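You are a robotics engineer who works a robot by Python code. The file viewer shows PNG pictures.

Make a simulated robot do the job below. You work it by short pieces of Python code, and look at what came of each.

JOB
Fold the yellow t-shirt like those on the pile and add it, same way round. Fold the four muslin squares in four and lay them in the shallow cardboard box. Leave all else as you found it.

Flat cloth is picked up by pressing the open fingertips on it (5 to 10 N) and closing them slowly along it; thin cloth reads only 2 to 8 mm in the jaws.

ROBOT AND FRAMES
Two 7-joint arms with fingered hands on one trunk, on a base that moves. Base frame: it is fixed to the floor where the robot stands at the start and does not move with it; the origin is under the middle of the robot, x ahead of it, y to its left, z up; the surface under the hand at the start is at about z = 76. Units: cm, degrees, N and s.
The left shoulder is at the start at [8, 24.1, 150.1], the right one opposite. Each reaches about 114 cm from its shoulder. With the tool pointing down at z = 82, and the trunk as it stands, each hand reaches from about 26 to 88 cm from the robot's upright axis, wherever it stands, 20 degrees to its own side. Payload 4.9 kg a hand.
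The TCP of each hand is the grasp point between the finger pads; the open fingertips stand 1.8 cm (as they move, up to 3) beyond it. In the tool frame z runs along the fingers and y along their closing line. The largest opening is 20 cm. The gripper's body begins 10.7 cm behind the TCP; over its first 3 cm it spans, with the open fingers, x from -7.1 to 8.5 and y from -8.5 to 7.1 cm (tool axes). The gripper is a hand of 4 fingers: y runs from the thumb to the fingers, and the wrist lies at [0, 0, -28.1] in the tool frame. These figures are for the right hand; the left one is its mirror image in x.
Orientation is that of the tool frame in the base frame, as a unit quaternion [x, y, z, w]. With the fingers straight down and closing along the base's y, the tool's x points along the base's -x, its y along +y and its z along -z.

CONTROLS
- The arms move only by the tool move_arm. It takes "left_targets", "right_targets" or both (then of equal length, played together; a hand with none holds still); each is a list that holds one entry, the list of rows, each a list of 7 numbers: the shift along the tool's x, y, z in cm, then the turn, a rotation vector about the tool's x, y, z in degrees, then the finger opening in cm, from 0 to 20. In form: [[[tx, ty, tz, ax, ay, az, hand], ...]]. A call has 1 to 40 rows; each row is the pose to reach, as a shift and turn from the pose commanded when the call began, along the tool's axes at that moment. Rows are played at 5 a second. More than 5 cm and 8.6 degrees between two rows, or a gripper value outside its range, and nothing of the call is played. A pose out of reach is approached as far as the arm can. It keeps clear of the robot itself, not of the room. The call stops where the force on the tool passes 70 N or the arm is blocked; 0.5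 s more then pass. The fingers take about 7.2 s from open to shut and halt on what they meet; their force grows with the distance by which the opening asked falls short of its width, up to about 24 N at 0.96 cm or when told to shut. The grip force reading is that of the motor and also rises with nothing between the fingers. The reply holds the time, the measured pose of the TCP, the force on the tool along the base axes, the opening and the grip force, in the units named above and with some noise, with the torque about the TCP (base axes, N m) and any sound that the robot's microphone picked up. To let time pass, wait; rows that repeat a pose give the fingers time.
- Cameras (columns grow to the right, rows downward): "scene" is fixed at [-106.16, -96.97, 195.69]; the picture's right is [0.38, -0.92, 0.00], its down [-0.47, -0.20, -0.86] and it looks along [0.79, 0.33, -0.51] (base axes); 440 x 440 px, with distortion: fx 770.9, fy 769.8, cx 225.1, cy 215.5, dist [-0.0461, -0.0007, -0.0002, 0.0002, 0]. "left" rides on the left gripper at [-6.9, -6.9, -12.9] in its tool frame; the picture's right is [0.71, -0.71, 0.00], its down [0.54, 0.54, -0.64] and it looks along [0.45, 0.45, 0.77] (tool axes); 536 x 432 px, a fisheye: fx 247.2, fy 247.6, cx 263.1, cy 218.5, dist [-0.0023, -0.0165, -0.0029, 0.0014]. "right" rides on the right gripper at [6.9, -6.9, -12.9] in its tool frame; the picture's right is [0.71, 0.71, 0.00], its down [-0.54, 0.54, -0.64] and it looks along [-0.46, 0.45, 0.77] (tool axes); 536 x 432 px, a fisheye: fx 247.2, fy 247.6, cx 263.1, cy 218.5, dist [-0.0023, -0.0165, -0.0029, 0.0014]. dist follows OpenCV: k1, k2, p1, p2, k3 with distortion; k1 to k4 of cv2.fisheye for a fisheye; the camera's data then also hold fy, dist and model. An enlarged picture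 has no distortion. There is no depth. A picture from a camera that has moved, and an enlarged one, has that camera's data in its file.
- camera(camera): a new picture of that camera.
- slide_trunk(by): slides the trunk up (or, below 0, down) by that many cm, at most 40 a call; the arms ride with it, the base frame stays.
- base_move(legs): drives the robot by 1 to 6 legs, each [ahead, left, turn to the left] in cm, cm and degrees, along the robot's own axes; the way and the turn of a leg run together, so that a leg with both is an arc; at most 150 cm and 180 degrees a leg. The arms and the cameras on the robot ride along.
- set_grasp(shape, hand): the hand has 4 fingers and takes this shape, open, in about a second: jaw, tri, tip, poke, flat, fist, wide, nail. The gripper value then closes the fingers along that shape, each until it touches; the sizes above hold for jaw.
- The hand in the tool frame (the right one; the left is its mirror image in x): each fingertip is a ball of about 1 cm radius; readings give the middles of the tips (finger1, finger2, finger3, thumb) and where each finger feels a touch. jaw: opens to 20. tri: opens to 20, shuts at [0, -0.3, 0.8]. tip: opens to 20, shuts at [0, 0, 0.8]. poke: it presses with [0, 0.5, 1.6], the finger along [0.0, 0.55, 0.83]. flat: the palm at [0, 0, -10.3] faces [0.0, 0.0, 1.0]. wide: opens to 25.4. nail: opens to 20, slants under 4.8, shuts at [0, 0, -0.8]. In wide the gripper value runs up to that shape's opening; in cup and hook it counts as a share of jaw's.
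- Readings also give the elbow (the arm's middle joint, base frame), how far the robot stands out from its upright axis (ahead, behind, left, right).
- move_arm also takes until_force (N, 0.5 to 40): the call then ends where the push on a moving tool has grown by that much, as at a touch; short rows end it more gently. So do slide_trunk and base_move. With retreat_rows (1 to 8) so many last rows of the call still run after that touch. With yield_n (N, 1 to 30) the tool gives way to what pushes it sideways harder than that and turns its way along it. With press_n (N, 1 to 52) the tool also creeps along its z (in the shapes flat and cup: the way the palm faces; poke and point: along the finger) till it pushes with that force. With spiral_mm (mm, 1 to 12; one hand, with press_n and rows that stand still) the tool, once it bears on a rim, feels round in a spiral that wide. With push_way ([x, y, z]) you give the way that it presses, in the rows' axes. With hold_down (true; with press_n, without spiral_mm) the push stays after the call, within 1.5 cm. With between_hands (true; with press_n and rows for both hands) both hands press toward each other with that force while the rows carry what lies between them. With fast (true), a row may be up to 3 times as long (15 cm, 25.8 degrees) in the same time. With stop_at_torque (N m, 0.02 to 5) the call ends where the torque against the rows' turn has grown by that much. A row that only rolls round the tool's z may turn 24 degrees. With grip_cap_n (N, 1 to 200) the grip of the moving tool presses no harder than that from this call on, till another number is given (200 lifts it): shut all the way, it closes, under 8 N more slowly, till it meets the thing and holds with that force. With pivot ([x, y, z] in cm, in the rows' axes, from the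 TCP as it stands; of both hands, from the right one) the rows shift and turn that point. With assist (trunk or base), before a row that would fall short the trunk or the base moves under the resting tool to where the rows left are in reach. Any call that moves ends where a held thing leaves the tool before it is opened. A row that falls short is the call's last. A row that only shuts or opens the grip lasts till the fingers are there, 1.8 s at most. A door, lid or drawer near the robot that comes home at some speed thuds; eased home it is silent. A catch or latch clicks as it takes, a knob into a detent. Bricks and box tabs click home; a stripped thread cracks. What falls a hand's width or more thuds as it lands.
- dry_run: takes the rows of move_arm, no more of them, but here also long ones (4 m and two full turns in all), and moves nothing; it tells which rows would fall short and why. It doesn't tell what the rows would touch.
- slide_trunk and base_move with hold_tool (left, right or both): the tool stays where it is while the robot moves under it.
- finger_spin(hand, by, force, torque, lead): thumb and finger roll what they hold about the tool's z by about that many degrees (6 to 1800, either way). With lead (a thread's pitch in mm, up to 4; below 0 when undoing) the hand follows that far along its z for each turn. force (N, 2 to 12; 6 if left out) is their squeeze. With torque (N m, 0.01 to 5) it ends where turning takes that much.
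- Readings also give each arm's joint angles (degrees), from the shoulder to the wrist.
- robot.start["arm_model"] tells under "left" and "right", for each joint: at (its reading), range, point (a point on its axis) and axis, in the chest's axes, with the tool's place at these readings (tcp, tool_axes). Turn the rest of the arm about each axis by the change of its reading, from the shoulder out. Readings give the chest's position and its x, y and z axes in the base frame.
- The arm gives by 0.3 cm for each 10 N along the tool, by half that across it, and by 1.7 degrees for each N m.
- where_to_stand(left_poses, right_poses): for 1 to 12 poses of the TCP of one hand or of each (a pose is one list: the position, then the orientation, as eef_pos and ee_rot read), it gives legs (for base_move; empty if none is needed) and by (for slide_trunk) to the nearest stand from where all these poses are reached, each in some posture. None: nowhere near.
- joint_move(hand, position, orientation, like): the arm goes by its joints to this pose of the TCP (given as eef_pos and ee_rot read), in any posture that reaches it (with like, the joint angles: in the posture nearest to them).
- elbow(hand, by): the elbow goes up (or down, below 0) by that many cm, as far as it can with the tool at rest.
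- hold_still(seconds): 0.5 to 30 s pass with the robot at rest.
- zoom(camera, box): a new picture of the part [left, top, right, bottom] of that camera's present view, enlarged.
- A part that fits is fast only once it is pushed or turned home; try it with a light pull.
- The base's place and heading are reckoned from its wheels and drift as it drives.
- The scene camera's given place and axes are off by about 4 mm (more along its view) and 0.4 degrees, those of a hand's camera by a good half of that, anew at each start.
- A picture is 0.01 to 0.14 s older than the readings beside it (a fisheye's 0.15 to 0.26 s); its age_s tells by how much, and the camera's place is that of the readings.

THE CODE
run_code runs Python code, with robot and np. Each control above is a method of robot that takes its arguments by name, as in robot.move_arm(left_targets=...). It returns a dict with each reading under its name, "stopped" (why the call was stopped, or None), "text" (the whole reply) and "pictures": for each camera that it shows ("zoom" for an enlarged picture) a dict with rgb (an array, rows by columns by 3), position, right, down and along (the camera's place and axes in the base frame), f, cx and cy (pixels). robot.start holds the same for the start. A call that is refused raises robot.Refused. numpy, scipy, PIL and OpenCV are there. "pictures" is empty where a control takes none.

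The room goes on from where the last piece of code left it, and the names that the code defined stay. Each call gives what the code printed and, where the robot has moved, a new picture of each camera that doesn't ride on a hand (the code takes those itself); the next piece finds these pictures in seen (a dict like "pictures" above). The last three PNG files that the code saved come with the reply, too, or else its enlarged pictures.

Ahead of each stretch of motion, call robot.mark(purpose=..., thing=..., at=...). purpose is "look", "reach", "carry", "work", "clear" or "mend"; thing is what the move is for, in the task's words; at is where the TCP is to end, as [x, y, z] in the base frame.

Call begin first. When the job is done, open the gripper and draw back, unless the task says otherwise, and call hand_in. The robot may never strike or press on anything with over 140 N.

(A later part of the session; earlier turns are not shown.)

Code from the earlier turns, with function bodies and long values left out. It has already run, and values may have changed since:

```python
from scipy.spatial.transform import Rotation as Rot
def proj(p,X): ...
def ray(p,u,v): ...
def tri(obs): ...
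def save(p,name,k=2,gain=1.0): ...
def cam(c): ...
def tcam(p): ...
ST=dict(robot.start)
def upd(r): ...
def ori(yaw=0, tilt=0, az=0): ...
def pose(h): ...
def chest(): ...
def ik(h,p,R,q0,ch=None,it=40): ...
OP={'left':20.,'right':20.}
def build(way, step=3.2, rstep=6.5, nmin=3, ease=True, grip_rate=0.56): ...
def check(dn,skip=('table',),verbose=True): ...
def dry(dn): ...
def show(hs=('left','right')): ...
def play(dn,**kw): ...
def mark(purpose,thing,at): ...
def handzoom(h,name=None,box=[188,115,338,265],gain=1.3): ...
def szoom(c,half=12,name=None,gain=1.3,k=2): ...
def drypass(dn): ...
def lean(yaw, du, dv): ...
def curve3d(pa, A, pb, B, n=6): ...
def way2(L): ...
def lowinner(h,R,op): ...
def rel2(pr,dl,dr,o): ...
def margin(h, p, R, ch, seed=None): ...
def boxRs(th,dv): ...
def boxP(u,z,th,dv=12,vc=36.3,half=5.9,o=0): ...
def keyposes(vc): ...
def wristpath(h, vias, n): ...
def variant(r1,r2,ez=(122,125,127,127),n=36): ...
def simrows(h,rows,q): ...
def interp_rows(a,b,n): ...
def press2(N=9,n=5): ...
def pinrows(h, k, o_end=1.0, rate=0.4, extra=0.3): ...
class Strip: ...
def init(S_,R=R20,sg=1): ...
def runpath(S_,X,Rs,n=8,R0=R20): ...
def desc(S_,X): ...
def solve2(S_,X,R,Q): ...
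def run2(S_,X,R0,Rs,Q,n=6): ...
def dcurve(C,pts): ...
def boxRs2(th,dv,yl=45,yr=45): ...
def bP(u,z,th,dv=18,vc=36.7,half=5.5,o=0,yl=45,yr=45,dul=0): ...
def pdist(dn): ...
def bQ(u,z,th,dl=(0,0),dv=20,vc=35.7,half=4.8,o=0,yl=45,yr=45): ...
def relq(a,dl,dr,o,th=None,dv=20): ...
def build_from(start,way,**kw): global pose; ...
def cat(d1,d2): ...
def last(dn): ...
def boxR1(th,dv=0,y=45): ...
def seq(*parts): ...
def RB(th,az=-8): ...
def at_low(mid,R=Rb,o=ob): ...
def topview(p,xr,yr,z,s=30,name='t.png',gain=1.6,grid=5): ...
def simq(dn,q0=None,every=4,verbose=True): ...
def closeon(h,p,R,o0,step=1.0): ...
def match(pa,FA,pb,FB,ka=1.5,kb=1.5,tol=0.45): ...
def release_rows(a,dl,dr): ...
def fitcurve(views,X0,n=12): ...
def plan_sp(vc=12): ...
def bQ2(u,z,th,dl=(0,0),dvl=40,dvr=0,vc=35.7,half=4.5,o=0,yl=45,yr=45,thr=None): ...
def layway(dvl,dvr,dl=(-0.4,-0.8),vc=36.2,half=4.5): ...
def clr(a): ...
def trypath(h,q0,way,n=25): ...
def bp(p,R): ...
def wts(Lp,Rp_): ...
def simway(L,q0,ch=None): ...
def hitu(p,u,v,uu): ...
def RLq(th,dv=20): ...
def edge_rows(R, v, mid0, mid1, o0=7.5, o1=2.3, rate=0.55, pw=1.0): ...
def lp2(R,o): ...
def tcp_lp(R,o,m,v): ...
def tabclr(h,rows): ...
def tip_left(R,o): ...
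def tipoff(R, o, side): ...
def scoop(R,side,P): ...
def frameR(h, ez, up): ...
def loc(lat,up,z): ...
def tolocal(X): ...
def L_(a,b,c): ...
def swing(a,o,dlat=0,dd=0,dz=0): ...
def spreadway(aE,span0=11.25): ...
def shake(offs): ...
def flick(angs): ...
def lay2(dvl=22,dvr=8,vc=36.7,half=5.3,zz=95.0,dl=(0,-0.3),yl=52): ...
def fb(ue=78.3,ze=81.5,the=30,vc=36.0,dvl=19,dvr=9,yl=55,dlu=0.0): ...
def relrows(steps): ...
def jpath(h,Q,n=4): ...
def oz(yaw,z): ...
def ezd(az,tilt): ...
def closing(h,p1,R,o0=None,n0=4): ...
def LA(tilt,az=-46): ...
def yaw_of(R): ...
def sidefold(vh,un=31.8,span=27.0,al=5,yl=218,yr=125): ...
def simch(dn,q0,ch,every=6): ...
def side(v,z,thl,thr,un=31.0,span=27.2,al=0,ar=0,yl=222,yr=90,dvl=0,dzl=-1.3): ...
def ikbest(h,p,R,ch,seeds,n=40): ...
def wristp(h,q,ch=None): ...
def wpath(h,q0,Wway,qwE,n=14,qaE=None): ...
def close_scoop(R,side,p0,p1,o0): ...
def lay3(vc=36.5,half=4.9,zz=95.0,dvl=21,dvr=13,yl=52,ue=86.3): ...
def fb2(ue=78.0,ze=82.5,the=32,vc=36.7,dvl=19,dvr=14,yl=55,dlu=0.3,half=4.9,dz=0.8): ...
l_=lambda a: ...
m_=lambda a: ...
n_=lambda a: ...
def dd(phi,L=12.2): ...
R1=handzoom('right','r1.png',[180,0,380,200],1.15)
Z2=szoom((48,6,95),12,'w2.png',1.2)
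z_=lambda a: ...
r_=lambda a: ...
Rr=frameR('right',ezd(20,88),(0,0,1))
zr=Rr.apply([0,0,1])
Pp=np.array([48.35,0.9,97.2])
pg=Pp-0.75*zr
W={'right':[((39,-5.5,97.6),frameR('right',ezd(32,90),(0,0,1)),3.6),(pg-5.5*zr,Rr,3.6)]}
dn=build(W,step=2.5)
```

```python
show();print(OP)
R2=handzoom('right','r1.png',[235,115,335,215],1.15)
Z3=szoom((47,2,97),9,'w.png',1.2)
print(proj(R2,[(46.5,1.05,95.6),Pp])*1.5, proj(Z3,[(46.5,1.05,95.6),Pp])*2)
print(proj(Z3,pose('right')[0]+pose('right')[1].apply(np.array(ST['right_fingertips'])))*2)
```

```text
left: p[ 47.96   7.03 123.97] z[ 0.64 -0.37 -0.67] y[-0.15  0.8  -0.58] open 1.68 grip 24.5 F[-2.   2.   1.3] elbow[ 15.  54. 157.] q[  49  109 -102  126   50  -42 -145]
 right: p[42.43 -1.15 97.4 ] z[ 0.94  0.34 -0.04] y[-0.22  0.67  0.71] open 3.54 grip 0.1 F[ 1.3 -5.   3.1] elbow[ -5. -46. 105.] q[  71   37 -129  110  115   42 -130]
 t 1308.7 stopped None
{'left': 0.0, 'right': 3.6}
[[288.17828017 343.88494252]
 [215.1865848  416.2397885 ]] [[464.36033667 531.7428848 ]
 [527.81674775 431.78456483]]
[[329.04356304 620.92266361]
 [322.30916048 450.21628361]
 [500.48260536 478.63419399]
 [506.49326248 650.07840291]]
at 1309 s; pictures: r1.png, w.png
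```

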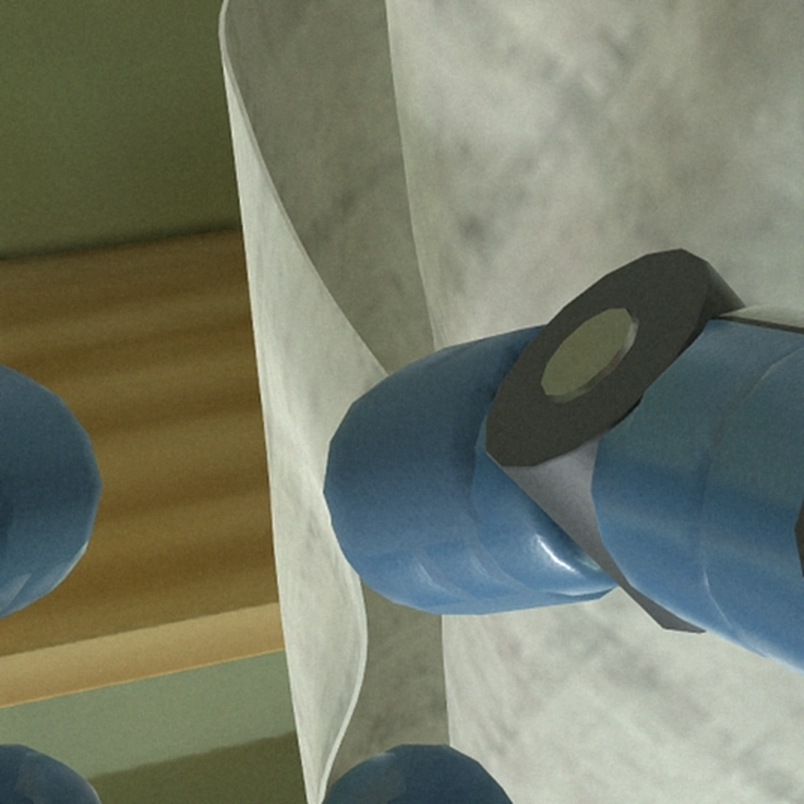

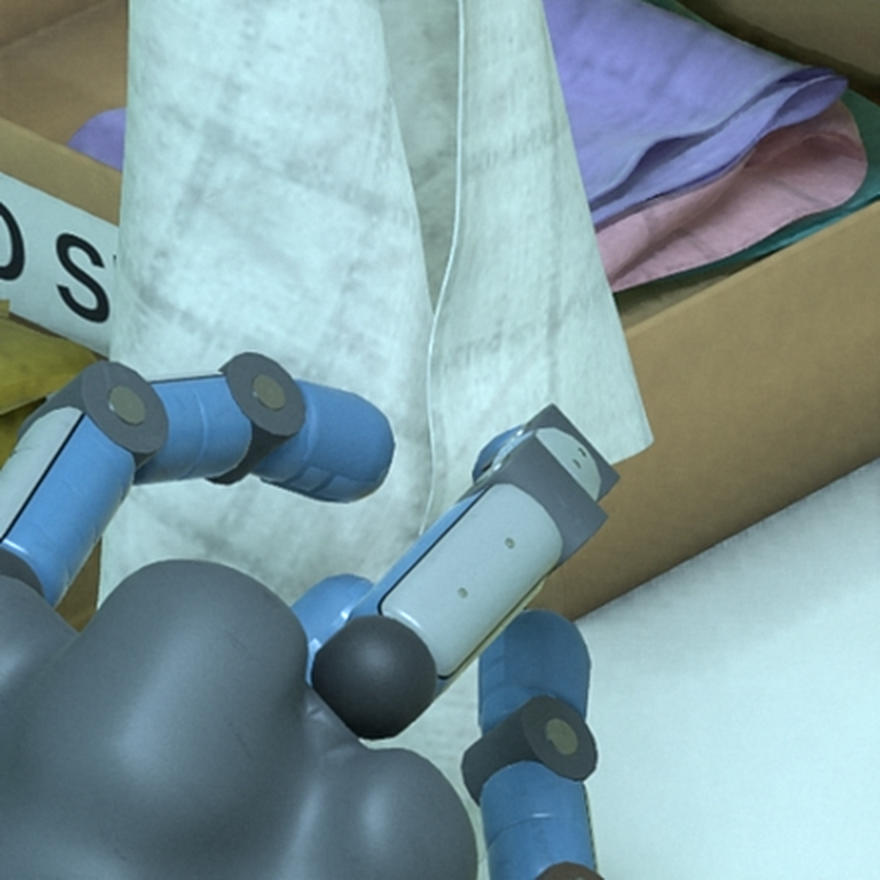

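```python
z_=lambda a:(Z3,a[0]/2,a[1]/2);r_=lambda a:(R2,a[0]/1.5,a[1]/1.5)
for a in [(395,388),(410,405),(425,425)]: print(a,tri([z_((422,541)),r_(a)]))
print('side');curve3d(R2,np.array([(360,580),(367,640),(350,720),(322,795)])/1.5,Z3,np.array([(422,541),(433,490),(430,380),(438,310),(458,230),(462,100)])/2,4)
print('bottom');curve3d(R2,np.array([(387,373),(330,300),(270,205),(228,70),(222,25)])/1.5,Z3,np.array([(422,541),(450,532),(612,462),(652,441)])/2,5)
# body surface next to the flap
R2b=handzoom('right','r2.png',[170,50,370,250],1.15)
print('loop end',tri([z_((652,441)),(R2b,370/1.5,350/1.5)]))
```

```text
(395, 388) (array([45.56,  1.62, 95.68]), [0.22, 0.22])
(410, 405) (array([45.43,  1.63, 95.77]), [0.33, 0.33])
(425, 425) (array([45.28,  1.62, 95.87]), [0.44, 0.44])
side
[240. 387.] 63 (array([47.19,  2.33, 99.04]), [0.01, 0.01])
[243. 436.] 118 (array([ 49.27,   3.41, 101.57]), [0.01, 0.01])
[232. 484.] 131 (array([ 49.12,   3.14, 102.62]), [0.01, 0.01])
[215. 530.] 134 (array([ 48.53,   2.52, 103.28]), [0.01, 0.01])
bottom
[258. 249.] 0 (array([45.67,  1.65, 95.6 ]), [0.16, 0.16])
[218. 197.] 22 (array([46.87,  1.63, 95.29]), [0.01, 0.01])
[183. 142.] 59 (array([48.68,  1.75, 95.02]), [0.01, 0.01])
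[162.  80.] 93 (array([50.6 ,  2.09, 94.58]), [0.01, 0.01])
[148.  17.] 126 (array([52.64,  2.57, 94.04]), [0.01, 0.01])
loop end (array([53.57,  2.72, 94.14]), [0.23, 0.23])
at 1309 s; pictures: r2.png
```

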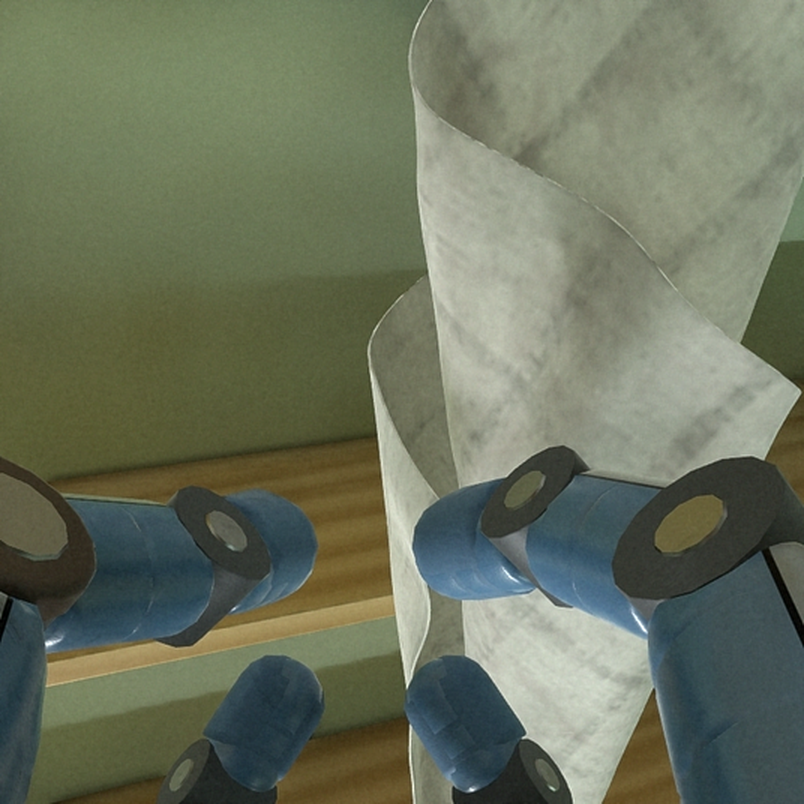

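```python
Pp=np.array([47.8,1.65,97.1]);pg=Pp-0.75*zr
W={'right':[(np.array([43.2,1.15,97.25]),Rr,3.6),(pg,Rr,3.6)]}
dn=build(W,step=1.3);check(dn,skip=())
if drypass(dn):
    mark('reach','second corner of the white muslin square',pg)
    play(dn);show(['right'])
    R2=handzoom('right','r1.png',[205,110,325,230],1.15)
    Z3=szoom((47,2,97),8,'w.png',1.2)
    print(proj(R2,[(45.6,1.65,95.6),Pp])*1.5, proj(Z3,[(45.6,1.65,95.6),Pp])*2)
```

```text
check right hand (9.8, 'table', 6) arm (21.0, 'table', 6) ikerr 0 q [  63.   33. -119.  103.  117.   38. -132.]
 rows 7 hand-hand (19.9, 6)
 right: p[47.13  1.37 97.05] z[ 0.94  0.34 -0.04] y[-0.22  0.67  0.71] open 3.54 grip 0.0 F[ 1.2 -3.9  2.2] elbow[ -2. -42. 104.] q[  63   33 -119  104  117   39 -131]
 t 1310.4 stopped None
[[470.7353969  606.1102827 ]
 [391.52521256 616.62147302]] [[408.63802028 552.16251905]
 [488.17789612 433.8888311 ]]
at 1312 s; pictures: scene, r1.png, w.png
```

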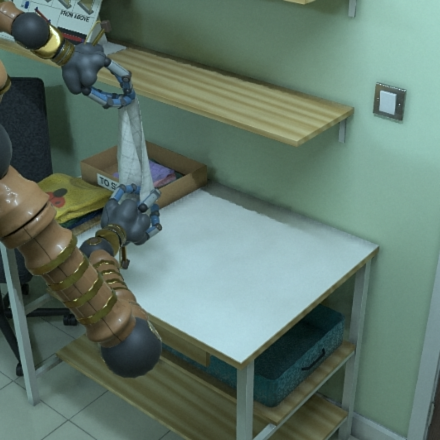

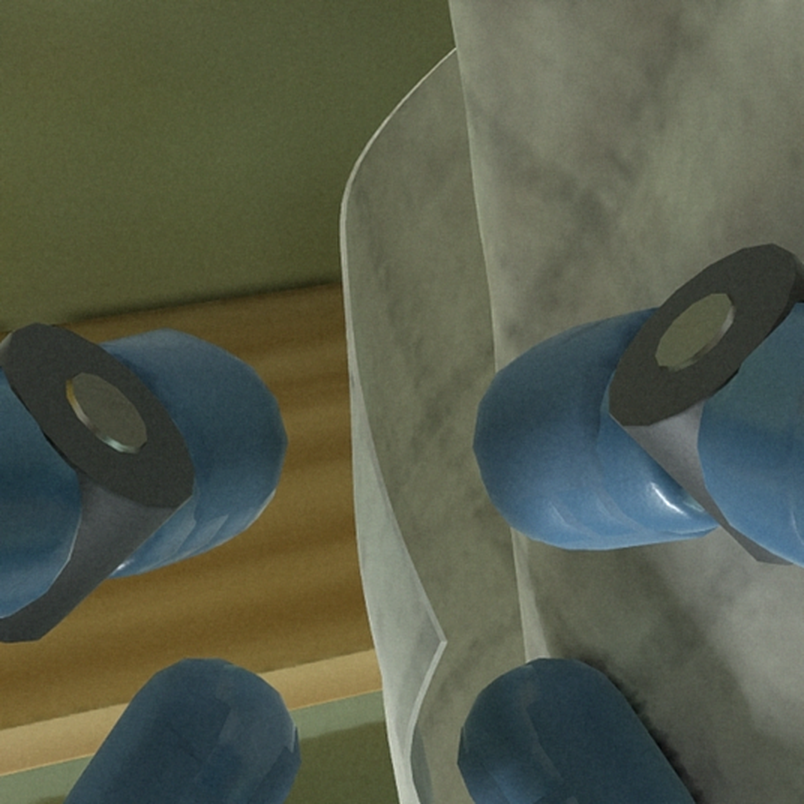

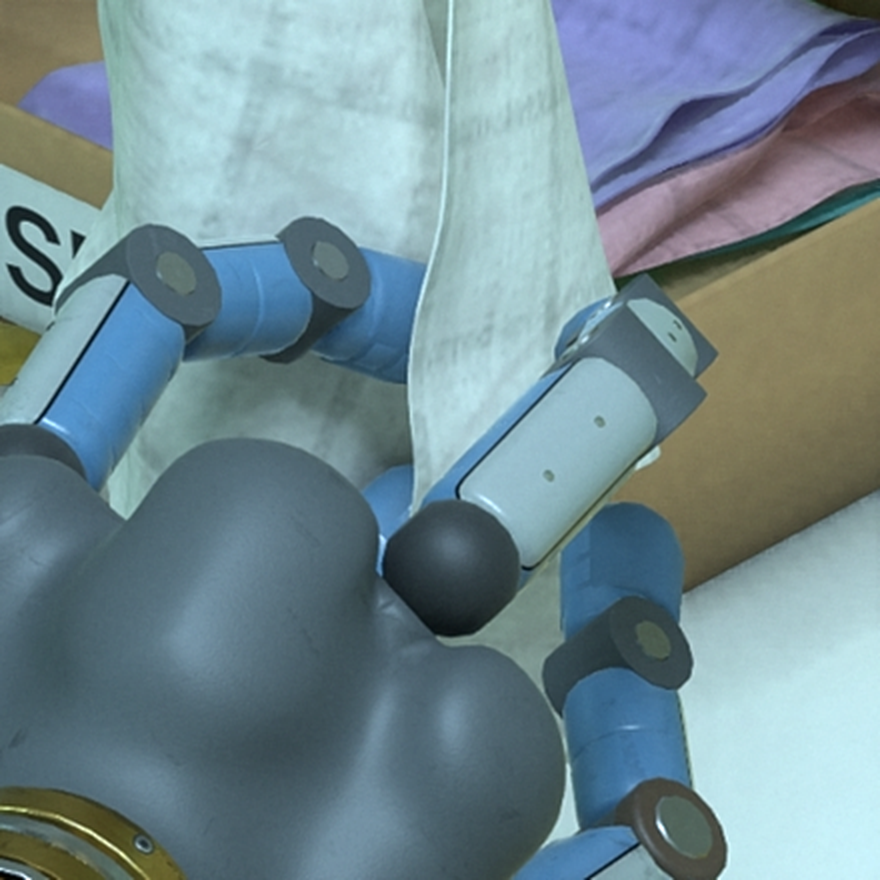

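```python
p1=Pp-0.45*zr+[0,0,0.1]
dn=closing('right',p1,Rr)
mark('reach','second corner of the white muslin square',p1)
play(dn);show()
R2=handzoom('right','r1.png',[195,110,335,250],1.15)
Z3=szoom((47,2,99),11,'w.png',1.2)
```

```text
left: p[ 47.97   7.07 123.95] z[ 0.64 -0.37 -0.67] y[-0.15  0.8  -0.58] open 1.68 grip 24.1 F[-2.4  2.1  0.7] elbow[ 15.  54. 157.] q[  49  109 -102  126   50  -42 -145]
 right: p[47.36  1.5  97.28] z[ 0.94  0.34 -0.03] y[-0.22  0.67  0.71] open 1.62 grip 23.8 F[ 1.2 -2.8  2.9] elbow[ -2. -42. 104.] q[  62   33 -118  104  118   39 -132]
 t 1314.2 stopped None
at 1315 s; pictures: scene, r1.png, w.png
```

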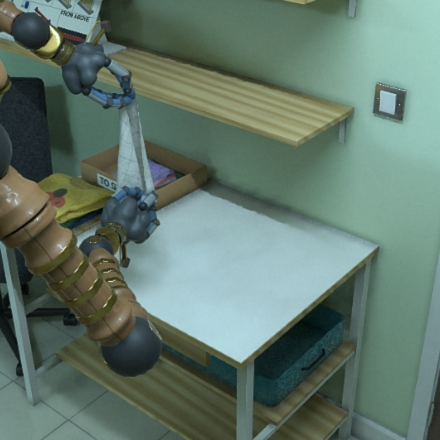

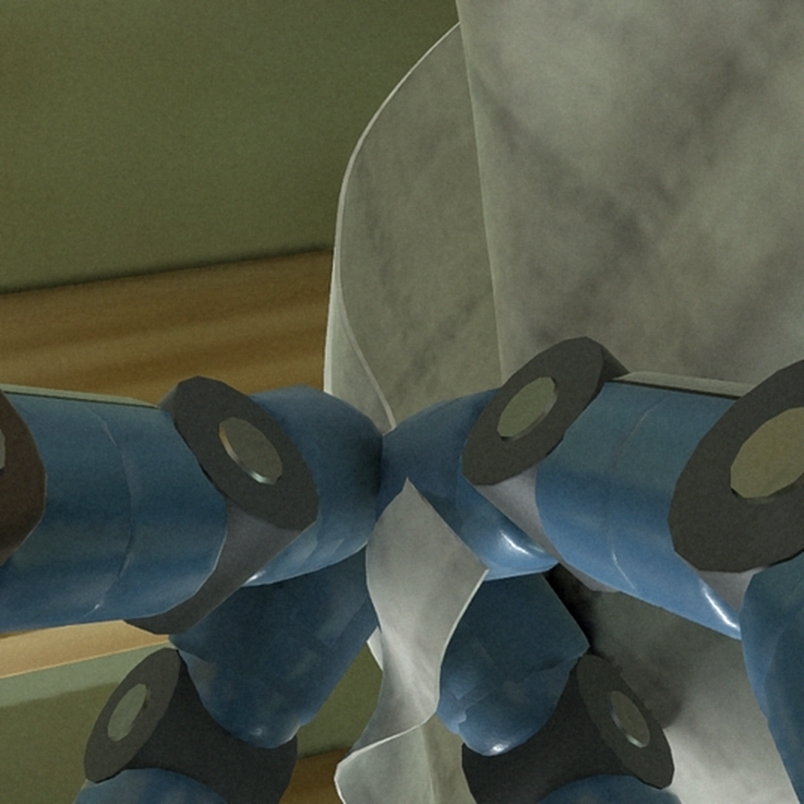

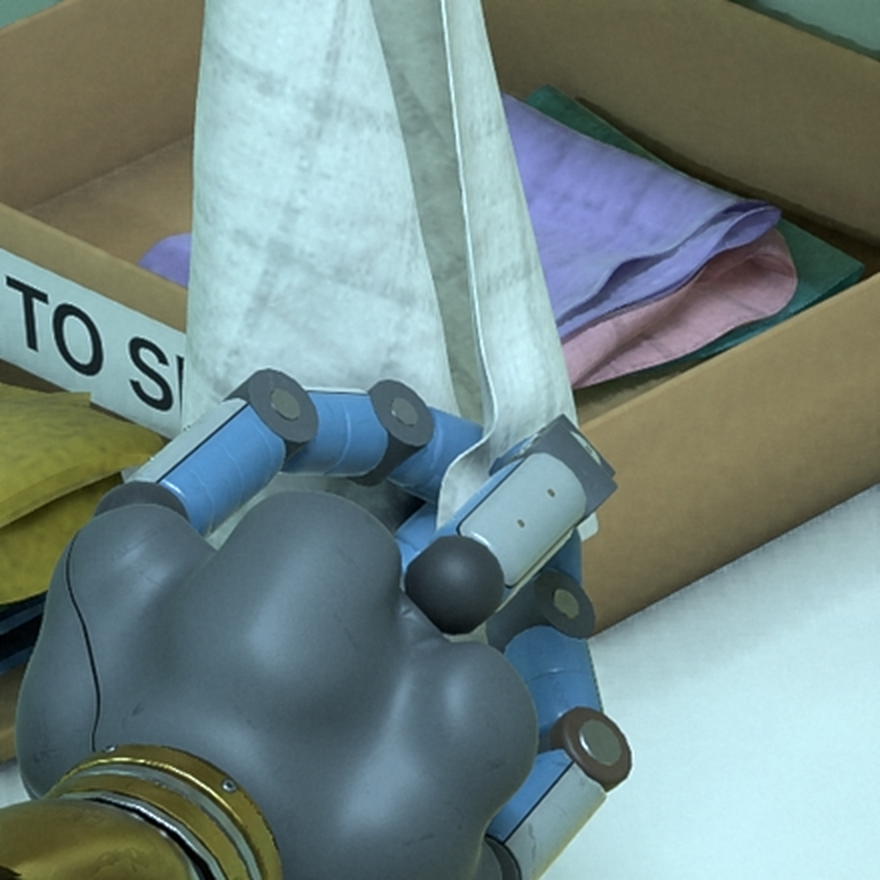

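```python
def Lor(th,tau=58,az=-8): return Rot.from_euler('x',th,degrees=True)*ori(45+az,tau,az)
print(Lor(30).apply([0,0,1]).round(2))
def side2(v,z,thl,thr,un=30.5,span=27.3,tau=58,az=-8,yr=90,dvl=0,dzl=0,ar=0):
    return ((np.array([un,v+dvl,z+dzl]),Lor(thl,tau,az),0),(np.array([un+span,v,z]),lean(yr,-ar,thr),0))
LS=[((np.array([46,6,122.5]),ori(20,50,-30),0),(np.array([49,-5,100.]),ori(10,85,55),0)),
    ((np.array([41,3,120.]),ori(20,52,-27),0),(np.array([52,-11,104.]),ori(45,65,82),0)),
    ((np.array([35.5,-3,115.5]),ori(27,55,-18),0),(np.array([56,-14,108.]),ori(70,36,88),0)),
    side2(-11,110.5,0,10,yr=88,dzl=0.8)]
dn=build(way2(LS),step=2.8);check(dn,skip=());qe=simq(dn);print(drypass(dn))
print([round(float(np.linalg.norm(a[0]-b[0])),1) for a,b in zip(dn['left'],dn['right'])])
```

```text
[ 0.84  0.16 -0.52]
 check left hand (21.4, 'shelf', 0) arm (36.3, 'upshelf', 0) ikerr 0 q [   8.   81. -111.  131.   17. -108. -111.]
 check right hand (4.5, 'shelf', 23) arm (10.5, 'upshelf', 23) ikerr 0 q [  29.   89.  -95.   72.   98.  -78. -135.]
 rows 24 hand-hand (16.4, 17)
 sim left margin 7 err 0.0 [[48, 107, -102, 127, 45, -44, -143], [47, 104, -103, 131, 39, -50, -140], [43, 100, -105, 136, 31, -60, -134], [34, 95, -108, 139, 23, -77, -125], [20, 87, -111, 137, 19, -95, -117], [8, 81, -111, 131, 17, -108, -111]]
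 sim right margin 28 err 0.0 [[71, 41, -114, 102, 104, 5, -112], [67, 40, -92, 93, 112, -38, -123], [54, 57, -85, 80, 118, -59, -128], [47, 70, -86, 77, 111, -66, -131], [38, 82, -90, 75, 104, -73, -134], [29, 89, -95, 72, 98, -78, -135]]
True
[27.1, 26.8, 26.4, 26.0, 25.6, 25.3, 25.0, 24.7, 24.4, 24.2, 24.1, 23.9, 23.8, 23.8, 23.9, 24.0, 24.2, 24.4, 24.7, 25.0, 25.5, 26.2, 26.9, 27.3]
at 1315 s; pictures: scene
```

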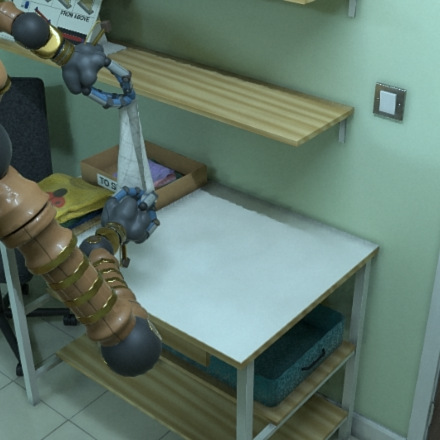

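```python
c0,C0=chest();chl=(c0-[0,0,12],C0)
def simseq(L,q0,ch):
    q=dict(q0);out=[]
    for a in L:
        row=[]
        for h,x in zip(('left','right'),a):
            q[h],e=ik(h,x[0],x[1],q[h],ch,80);row.append((np.round(q[h]).astype(int).tolist(),round(e,1)))
        print(row)
    return q
for tau,az in [(55,-22),(48,-22),(62,-25)]:
    print(tau,az);k=dict(tau=tau,az=az)
    top=side2(-11,110.5,0,10,yr=88,dzl=0.8,**k)
    q=simseq([top],qe,(c0,C0))
    q=simseq([top,side2(-7.6,103,-5,8,yr=96,**k),side2(-0.3,97.5,-8,6,yr=105,**k),side2(7.5,91,0,12,yr=115,**k),side2(-0.3,84.8,22,26,yr=124,**k),side2(-7,80,35,36,yr=130,dzl=1,**k)],q,chl)
```

```text
55 -22
[([15, 86, -114, 136, 17, -91, -118], np.float64(0.0)), ([29, 89, -95, 72, 98, -78, -135], np.float64(0.0))]
[([17, 94, -98, 140, 33, -94, -122], np.float64(0.0)), ([29, 96, -90, 72, 103, -85, -135], np.float64(0.0))]
[([23, 88, -111, 142, 15, -88, -118], np.float64(0.0)), ([25, 92, -93, 71, 99, -82, -140], np.float64(0.0))]
[([35, 86, -124, 144, 0, -79, -115], np.float64(0.0)), ([17, 89, -96, 66, 96, -79, -146], np.float64(0.0))]
[([41, 87, -135, 142, -7, -76, -117], np.float64(0.0)), ([10, 83, -95, 59, 94, -72, -157], np.float64(0.0))]
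[([18, 80, -130, 129, 12, -94, -129], np.float64(0.0)), ([24, 69, -86, 64, 91, -68, -171], np.float64(3.9))]
[([3, 75, -125, 115, 22, -101, -136], np.float64(0.0)), ([30, 59, -76, 59, 90, -70, -171], np.float64(15.4))]
48 -22
[([17, 86, -108, 134, 27, -88, -123], np.float64(0.0)), ([29, 89, -95, 72, 98, -78, -135], np.float64(0.0))]
[([18, 94, -93, 137, 43, -92, -127], np.float64(0.0)), ([29, 96, -90, 72, 103, -85, -135], np.float64(0.0))]
[([25, 87, -106, 140, 26, -86, -123], np.float64(0.0)), ([25, 92, -93, 71, 99, -82, -140], np.float64(0.0))]
[([38, 84, -117, 143, 12, -76, -123], np.float64(0.0)), ([17, 89, -96, 66, 96, -79, -146], np.float64(0.0))]
[([44, 86, -128, 142, 6, -73, -126], np.float64(0.0)), ([10, 83, -95, 59, 94, -72, -157], np.float64(0.0))]
[([19, 79, -124, 128, 21, -94, -133], np.float64(0.0)), ([24, 69, -86, 64, 91, -68, -171], np.float64(3.9))]
[([3, 75, -121, 113, 30, -101, -139], np.float64(0.0)), ([30, 59, -76, 59, 90, -70, -171], np.float64(15.4))]
62 -25
[([15, 87, -120, 137, 5, -91, -115], np.float64(0.0)), ([29, 89, -95, 72, 98, -78, -135], np.float64(0.0))]
[([18, 96, -104, 142, 22, -92, -119], np.float64(0.0)), ([29, 96, -90, 72, 103, -85, -135], np.float64(0.0))]
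[([23, 89, -118, 143, 3, -88, -113], np.float64(0.0)), ([25, 92, -93, 71, 99, -82, -140], np.float64(0.0))]
[([34, 87, -131, 143, -14, -80, -109], np.float64(0.0)), ([17, 89, -96, 66, 96, -79, -146], np.float64(0.0))]
[([39, 89, -142, 141, -21, -77, -109], np.float64(0.0)), ([10, 83, -95, 59, 94, -72, -157], np.float64(0.0))]
[([18, 82, -136, 131, 2, -92, -125], np.float64(0.0)), ([24, 69, -86, 64, 91, -68, -171], np.float64(3.9))]
[([4, 77, -130, 118, 14, -98, -134], np.float64(0.0)), ([30, 59, -76, 59, 90, -70, -171], np.float64(15.4))]
at 1315 s; pictures: none, as the robot has not moved
```

```python
KW=dict(tau=52,az=-22)
LS=[((np.array([46,6,122.5]),ori(21,49,-30),0),(np.array([49,-5,100.]),ori(10,85,55),0)),
    ((np.array([41,3,120.]),ori(21,50,-28),0),(np.array([52,-11,104.]),ori(45,65,82),0)),
    ((np.array([35.5,-3,115.5]),ori(22,51,-25),0),(np.array([56,-14,108.]),ori(70,36,88),0)),
    side2(-11,110.5,0,10,yr=88,dzl=0.5,span=26.9,**KW)]
dn=build(way2(LS),step=2.6);check(dn,skip=())
if drypass(dn):
    mark('work','white muslin square (spread it by two corners)',(57.4,-11,110.5))
    play(dn);show();robot.hold_still(seconds=1.0)
    Lp=tcam(cam('left'));save(Lp,'l.png',2,1.1)
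    Rp=tcam(cam('right'));save(Rp,'r.png',2,1.1)
    Z=szoom((44,-11,97),24,'w.png',1.1)
```

```text
check left hand (21.4, 'shelf', 0) arm (36.3, 'upshelf', 0) ikerr 0 q [  16.   87. -112.  135.   21.  -89. -119.]
 check right hand (4.9, 'shelf', 22) arm (10.8, 'upshelf', 23) ikerr 0 q [  30.   89.  -95.   73.   98.  -78. -135.]
 rows 24 hand-hand (16.4, 18)
 left: p[ 30.57 -11.09 110.94] z[ 0.73 -0.29 -0.62] y[-0.14  0.82 -0.56] open 1.68 grip 24.6 F[-0.9  3.8  0.9] elbow[ 27.  33. 139.] q[  16   87 -112  136   20  -90 -118]
 right: p[ 57.43 -10.97 110.45] z[-0.    0.18 -0.98] y[-1.    0.04  0.01] open 1.62 grip 24.1 F[-0.1 -1.   0.8] elbow[ 25. -42. 143.] q[  30   91  -97   75  100  -76 -134]
 t 1320.5 stopped None
at 1323 s; pictures: scene, l.png, r.png, w.png
```

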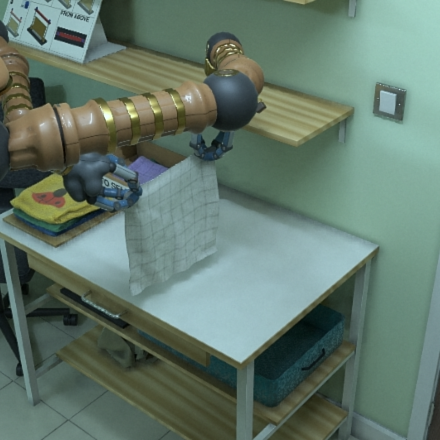

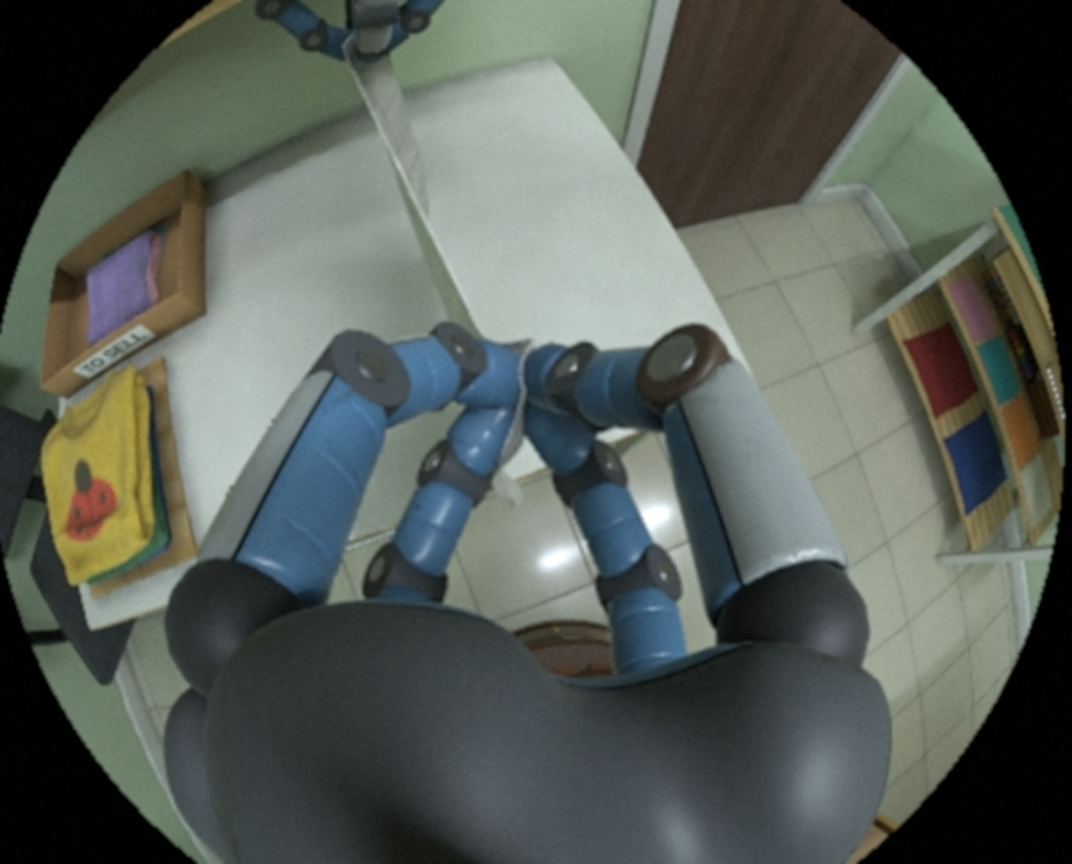

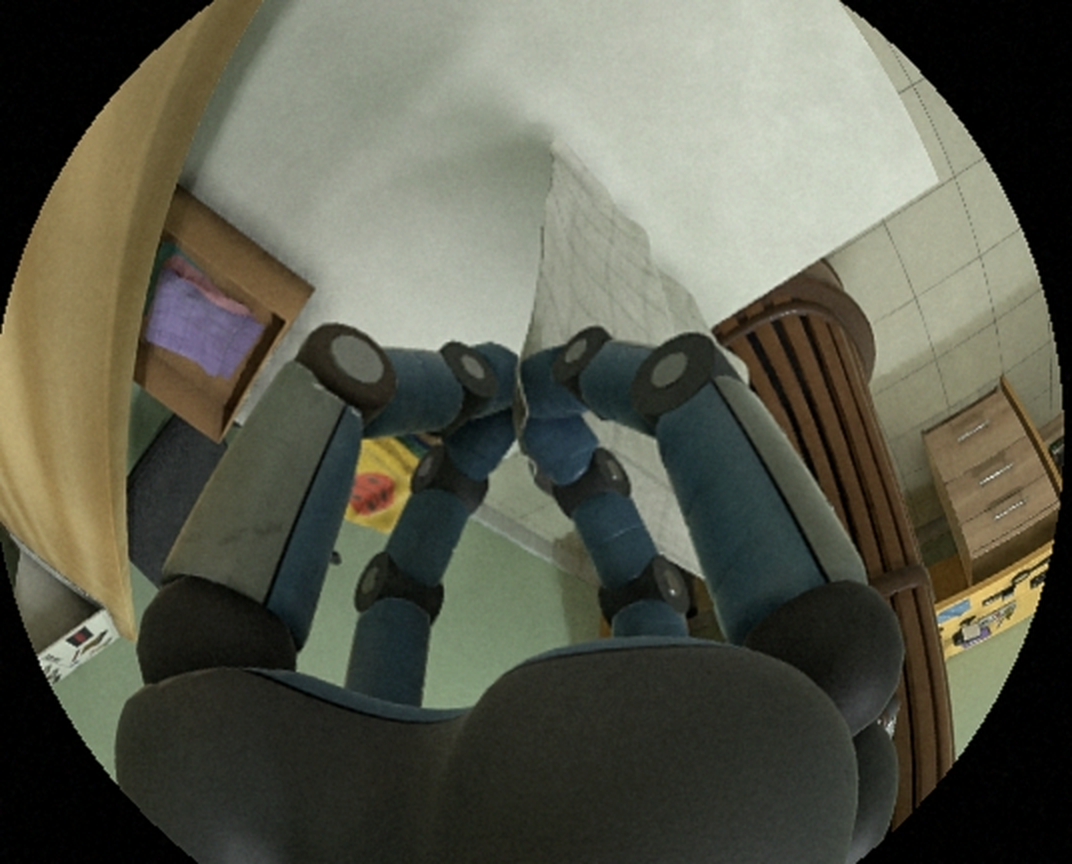

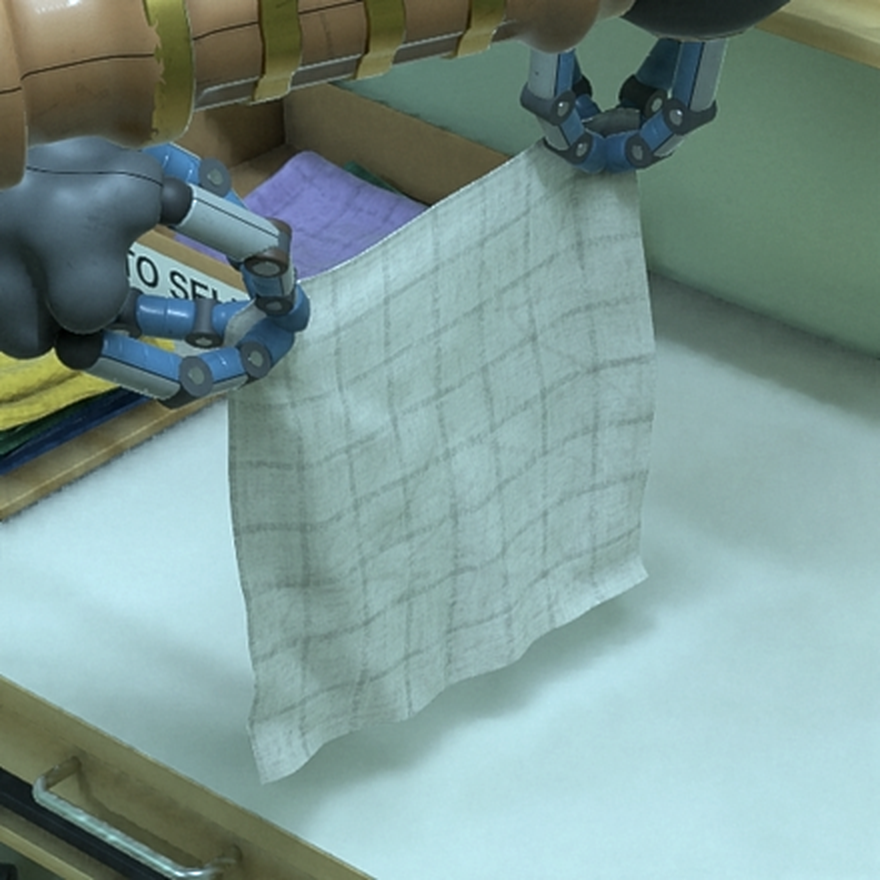

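```python
z_=lambda a:(Z,a[0]/2,a[1]/2)
print('far',tri([z_((648,574)),(Rp,553/2,143/2)]))
print('near',tri([z_((262,785)),(Lp,520/2,505/2)]),tri([z_((262,785)),(Lp,505/2,500/2)]),tri([z_((262,785)),(Rp,748/2,372/2)]))
def hitv(p,u,v,vv):
    o,d=ray(p,u,v);return (o+d*(vv-o[1])/d[1]).round(1)
for a in [(262,785),(248,725),(232,520),(228,400),(648,574),(655,400),(637,175),(305,278),(420,212),(540,140)]: print(a,hitv(*z_(a),-11))
L1=handzoom('left','l1.png',[215,205,295,285],1.1)
R1=handzoom('right','r1.png',[250,50,400,200],1.1)
```

```text
far (array([ 59.78, -11.82,  80.81]), [0.61, 0.61])
near (array([ 29.79, -10.15,  81.63]), [0.19, 0.19]) (array([30.83, -9.04, 80.51]), [0.19, 0.19]) (array([ 29.47, -10.15,  81.85]), [0.07, 0.07])
(262, 785) [ 28.8 -11.   82.6]
(248, 725) [ 28.1 -11.   87. ]
(232, 520) [ 28.1 -11.   99.9]
(228, 400) [ 28.5 -11.  106.9]
(648, 574) [ 61.7 -11.   79.3]
(655, 400) [ 62.5 -11.   91.2]
(637, 175) [ 60.9 -11.  106.7]
(305, 278) [ 34.4 -11.  111.4]
(420, 212) [ 43.  -11.  111.6]
(540, 140) [ 52.7 -11.  112.1]
at 1323 s; pictures: l1.png, r1.png
```

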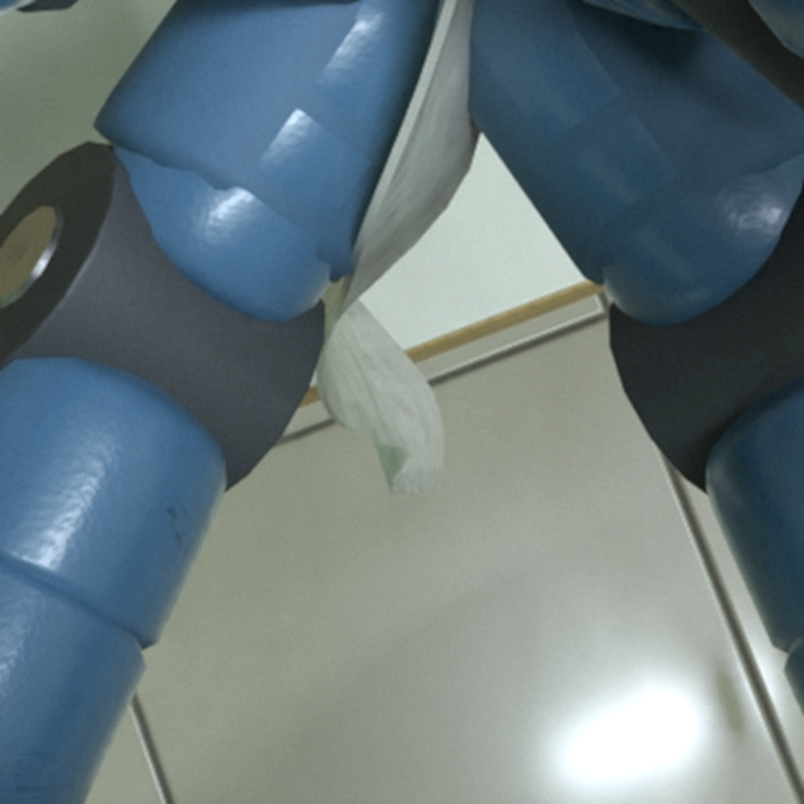

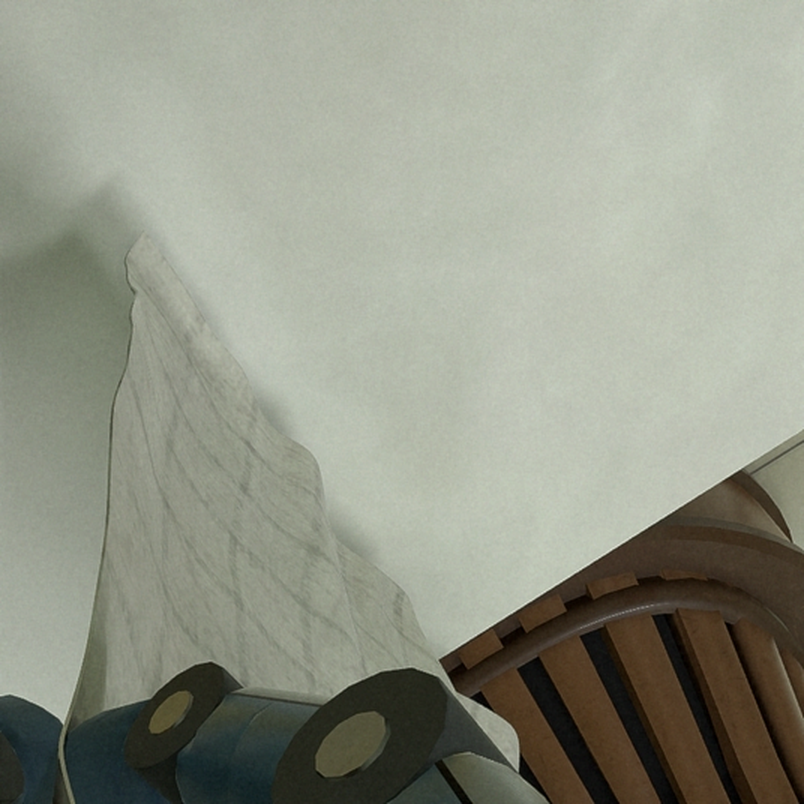

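```python
mark('work','white muslin square (lay it down and fold it in half)',(57.4,-11,110.5))
r=upd(robot.slide_trunk(by=-12,hold_tool='both'));show();print(chest()[0])
K2=dict(un=30.4,span=27.0,dzl=0.3)
LAY=[side2(-10.6,106.0,0,9,yr=91,tau=50,az=-21,**K2),side2(-7.6,102.7,-3,8,yr=96,tau=48,az=-18,**K2),side2(-0.3,97.2,-5,6,yr=105,tau=46,az=-14,**K2),side2(7.5,90.7,0,12,yr=115,tau=46,az=-12,**K2)]
FB=[side2(5,88.7,10,18,yr=120,tau=46,az=-14,**K2),side2(-0.3,84.8,22,26,yr=124,tau=48,az=-18,**K2),side2(-4,81.6,30,33,yr=128,tau=50,az=-20,**K2),side2(-7.5,80,35,36,yr=130,tau=50,az=-22,**K2)]
dn=build(way2(LAY),step=2.0);check(dn,skip=());print(drypass(dn))
da=build(way2(LAY+FB),step=2.4);print(len(da['left']),dry(da)[:700])
```

```text
left: p[ 30.57 -11.08 110.98] z[ 0.73 -0.29 -0.62] y[-0.14  0.82 -0.56] open 1.68 grip 24.2 F[-0.7  1.9  1. ] elbow[ 27.  34. 135.] q[  18   96  -96  140   37  -93 -122]
 right: p[ 57.41 -10.92 110.56] z[-0.    0.18 -0.98] y[-1.    0.04  0.01] open 1.62 grip 23.5 F[-1.2  0.2  2.5] elbow[ 25. -42. 138.] q[  30   99  -92   74  106  -83 -133]
 t 1325.3 stopped None
[-2.35243532e+01 -7.55390650e-02  1.30770000e+02]
 check left hand (13.4, 'table', 16) arm (33.1, 'chair', 14) ikerr 0 q [  37.   86. -126.  142.   12.  -84. -116.]
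 check right hand (1.9, 'shelf', 7) arm (8.3, 'shelf', 16) ikerr 0 q [  10.   84.  -98.   60.   97.  -71. -156.]
 rows 17 hand-hand (18.1, 0)
True
22 right hand would fall short: row 17, 18, 19, 20, 21, 22 (row 17: joint 7 at its end (1 is at the shoulder); short by 1.4 cm and 2.0 degrees; another posture of the arm reaches the last pose; with assist the robot looks for a place from which the rows are in reach)
left fingertips at the last pose, as now bent (base frame): [[28.2, -16.0, 80.8], [27.7, -14.9, 80.2], [26.7, -16.0, 79.3], [27.3, -17.1, 79.9]]
right fingertips at the last pose, as now bent (base frame): [[53.4, -24.0, 79.2], [52.2, -23.7, 79.2], [52.8, -22.3, 80.1], [54.1, -22.9, 80.0]]
at 1326 s; pictures: scene
```

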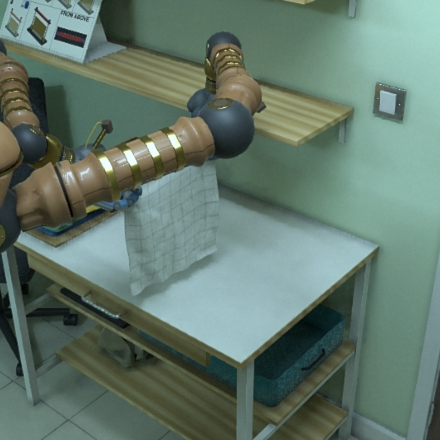

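```python
for yE in (118,112,106):
    LAY=[side2(-10.6,106.0,0,9,yr=88,tau=50,az=-21,**K2),side2(-7.6,102.7,-3,8,yr=89,tau=48,az=-18,**K2),side2(-0.3,97.2,-5,6,yr=94,tau=46,az=-14,**K2),side2(7.5,90.7,0,12,yr=102,tau=46,az=-12,**K2)]
    FB=[side2(5,88.7,10,18,yr=104,tau=46,az=-14,**K2),side2(-0.3,84.8,22,26,yr=(104+yE)/2,tau=48,az=-18,**K2),side2(-4,81.6,30,33,yr=yE-2,tau=50,az=-20,**K2),side2(-8.5,80,35,36,yr=yE,tau=50,az=-22,**K2)]
    da=build(way2(LAY+FB),step=2.4);print(yE,len(da['left']),dry(da)[:160])
check(da,skip=())
```

```text
118 23 right hand would fall short: row 20, 21, 22, 23 (row 20: joint 7 at its end (1 is at the shoulder); short by 2.2 cm and 4.0 degrees; another posture of the arm 
112 23 right hand would fall short: row 20, 21, 22, 23 (row 20: joint 7 at its end (1 is at the shoulder); short by 0.4 cm and 1.0 degrees; another posture of the arm 
106 23 right hand would fall short: row 22, 23 (row 22: joint 7 at its end (1 is at the shoulder); short by 1.3 cm and 1.0 degrees; another posture of the arm reaches 
 check left hand (3.2, 'table', 22) arm (28.3, 'table', 22) ikerr 0 q [  -1.   78. -124.  112.   31.  -99. -135.]
 check right hand (2.2, 'table', 22) arm (7.9, 'shelf', 14) ikerr 2.9 q [  32.   60.  -79.   61.   92.  -69. -171.]
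 rows 23 hand-hand (16.1, 22)
at 1326 s; pictures: scene
```

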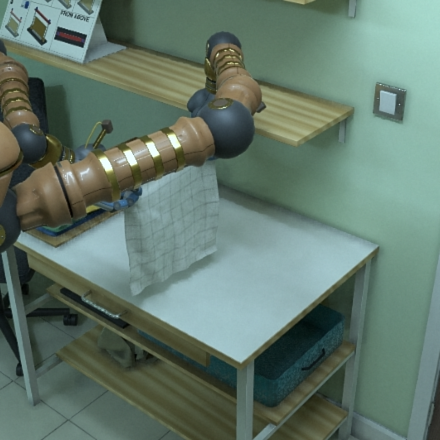

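```python
for thr,yE in ((36,120),(30,110)):
    a=side2(-8.5,80,35,thr,yr=yE,**K2)[1]
    o=ikbest('right',a[0],a[1],chest(),[[30,70,-90,60,90,-70,-160],[10,90,-130,60,60,-60,-130]],n=15)
    print(thr,yE,o[:3],len(o))
for thr,yE,ar in ((36,100,0),(30,106,0),(26,112,0),(30,112,-10),(30,112,10)):
    LAY=[side2(-10.6,106.0,0,9,yr=88,tau=50,az=-21,**K2),side2(-7.6,102.7,-3,8,yr=89,tau=48,az=-18,**K2),side2(-0.3,97.2,-5,6,yr=94,tau=46,az=-14,**K2),side2(7.5,90.7,0,12,yr=100,tau=46,az=-12,**K2)]
    FB=[side2(5,88.7,10,16,yr=100,tau=46,az=-14,**K2),side2(-0.3,84.8,22,thr*0.72,yr=(100+yE)/2,tau=48,az=-18,ar=ar/2,**K2),side2(-4,81.6,30,thr*0.9,yr=yE,tau=50,az=-20,ar=ar,**K2),side2(-9,80,35,thr,yr=yE,tau=50,az=-22,ar=ar,**K2)]
    da=build(way2(LAY+FB),step=2.4);print(thr,yE,ar,len(da['left']),dry(da)[:140])
```

```text
36 120 [] 0
30 110 [] 0
36 100 0 23 every row is in reach
left fingertips at the last pose, as now bent (base frame): [[27.8, -17.4, 80.8], [27.3, -16.3, 80.2], [26.3, -17.4, 7
30 106 0 23 every row is in reach
left fingertips at the last pose, as now bent (base frame): [[27.8, -17.4, 80.8], [27.3, -16.3, 80.2], [26.3, -17.4, 7
26 112 0 23 right hand would fall short: row 22, 23 (row 22: joint 7 at its end (1 is at the shoulder); short by 0.6 cm and 0.0 degrees; another posture
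30 112 -10 23 every row is in reach
left fingertips at the last pose, as now bent (base frame): [[27.8, -17.4, 80.8], [27.3, -16.3, 80.2], [26.3, -17.4, 7
30 112 10 23 right hand would fall short: row 20, 21, 22, 23 (row 20: joint 7 at its end (1 is at the shoulder); short by 1.8 cm and 3.0 degrees; another
at 1326 s; pictures: scene
```

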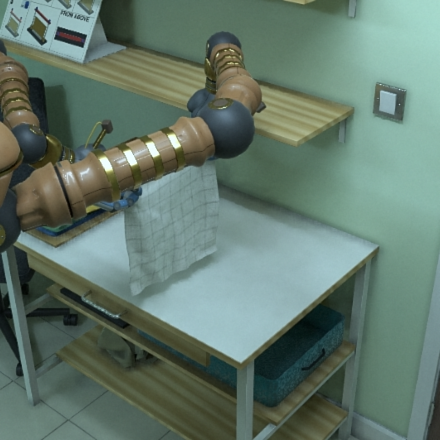

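```python
LAY=[side2(-10.6,106.0,0,9,yr=88,tau=50,az=-21,**K2),side2(-7.6,102.7,-3,8,yr=89,tau=48,az=-18,**K2),side2(-0.3,97.2,-5,6,yr=94,tau=46,az=-14,**K2),side2(7.5,90.7,0,12,yr=102,tau=46,az=-12,**K2)]
dn=build(way2(LAY),step=1.8);check(dn,skip=())
if drypass(dn):
    mark('work','white muslin square (lay it down and fold it in half)',(57.4,7.5,90.7))
    play(dn);show()
    Lp=tcam(cam('left'));save(Lp,'l.png',2,1.0)
    Rp=tcam(cam('right'));save(Rp,'r.png',2,1.0)
    Z=szoom((44,0,81),22,'w.png',1.0)
```

```text
check left hand (13.4, 'table', 17) arm (33.1, 'chair', 14) ikerr 0 q [  37.   86. -126.  142.   12.  -84. -116.]
 check right hand (2.9, 'shelf', 7) arm (8.3, 'shelf', 17) ikerr 0 q [  10.   84.  -99.   60.   98.  -70. -143.]
 rows 18 hand-hand (18.1, 0)
 left: p[30.48  7.54 91.  ] z[ 0.7  -0.15 -0.69] y[-0.33  0.79 -0.51] open 1.68 grip 24.0 F[-1.6  2.7  0.4] elbow[ 21.  49. 125.] q[  38   86 -126  142   11  -84 -116]
 right: p[57.37  7.28 90.49] z[-0.    0.2  -0.98] y[-0.98 -0.2  -0.04] open 1.62 grip 23.9 F[-0.4 -0.9  1.3] elbow[ 28. -28. 126.] q[  11   84  -98   61   96  -71 -142]
 t 1330.4 stopped None
at 1330 s; pictures: scene, l.png, r.png, w.png
```

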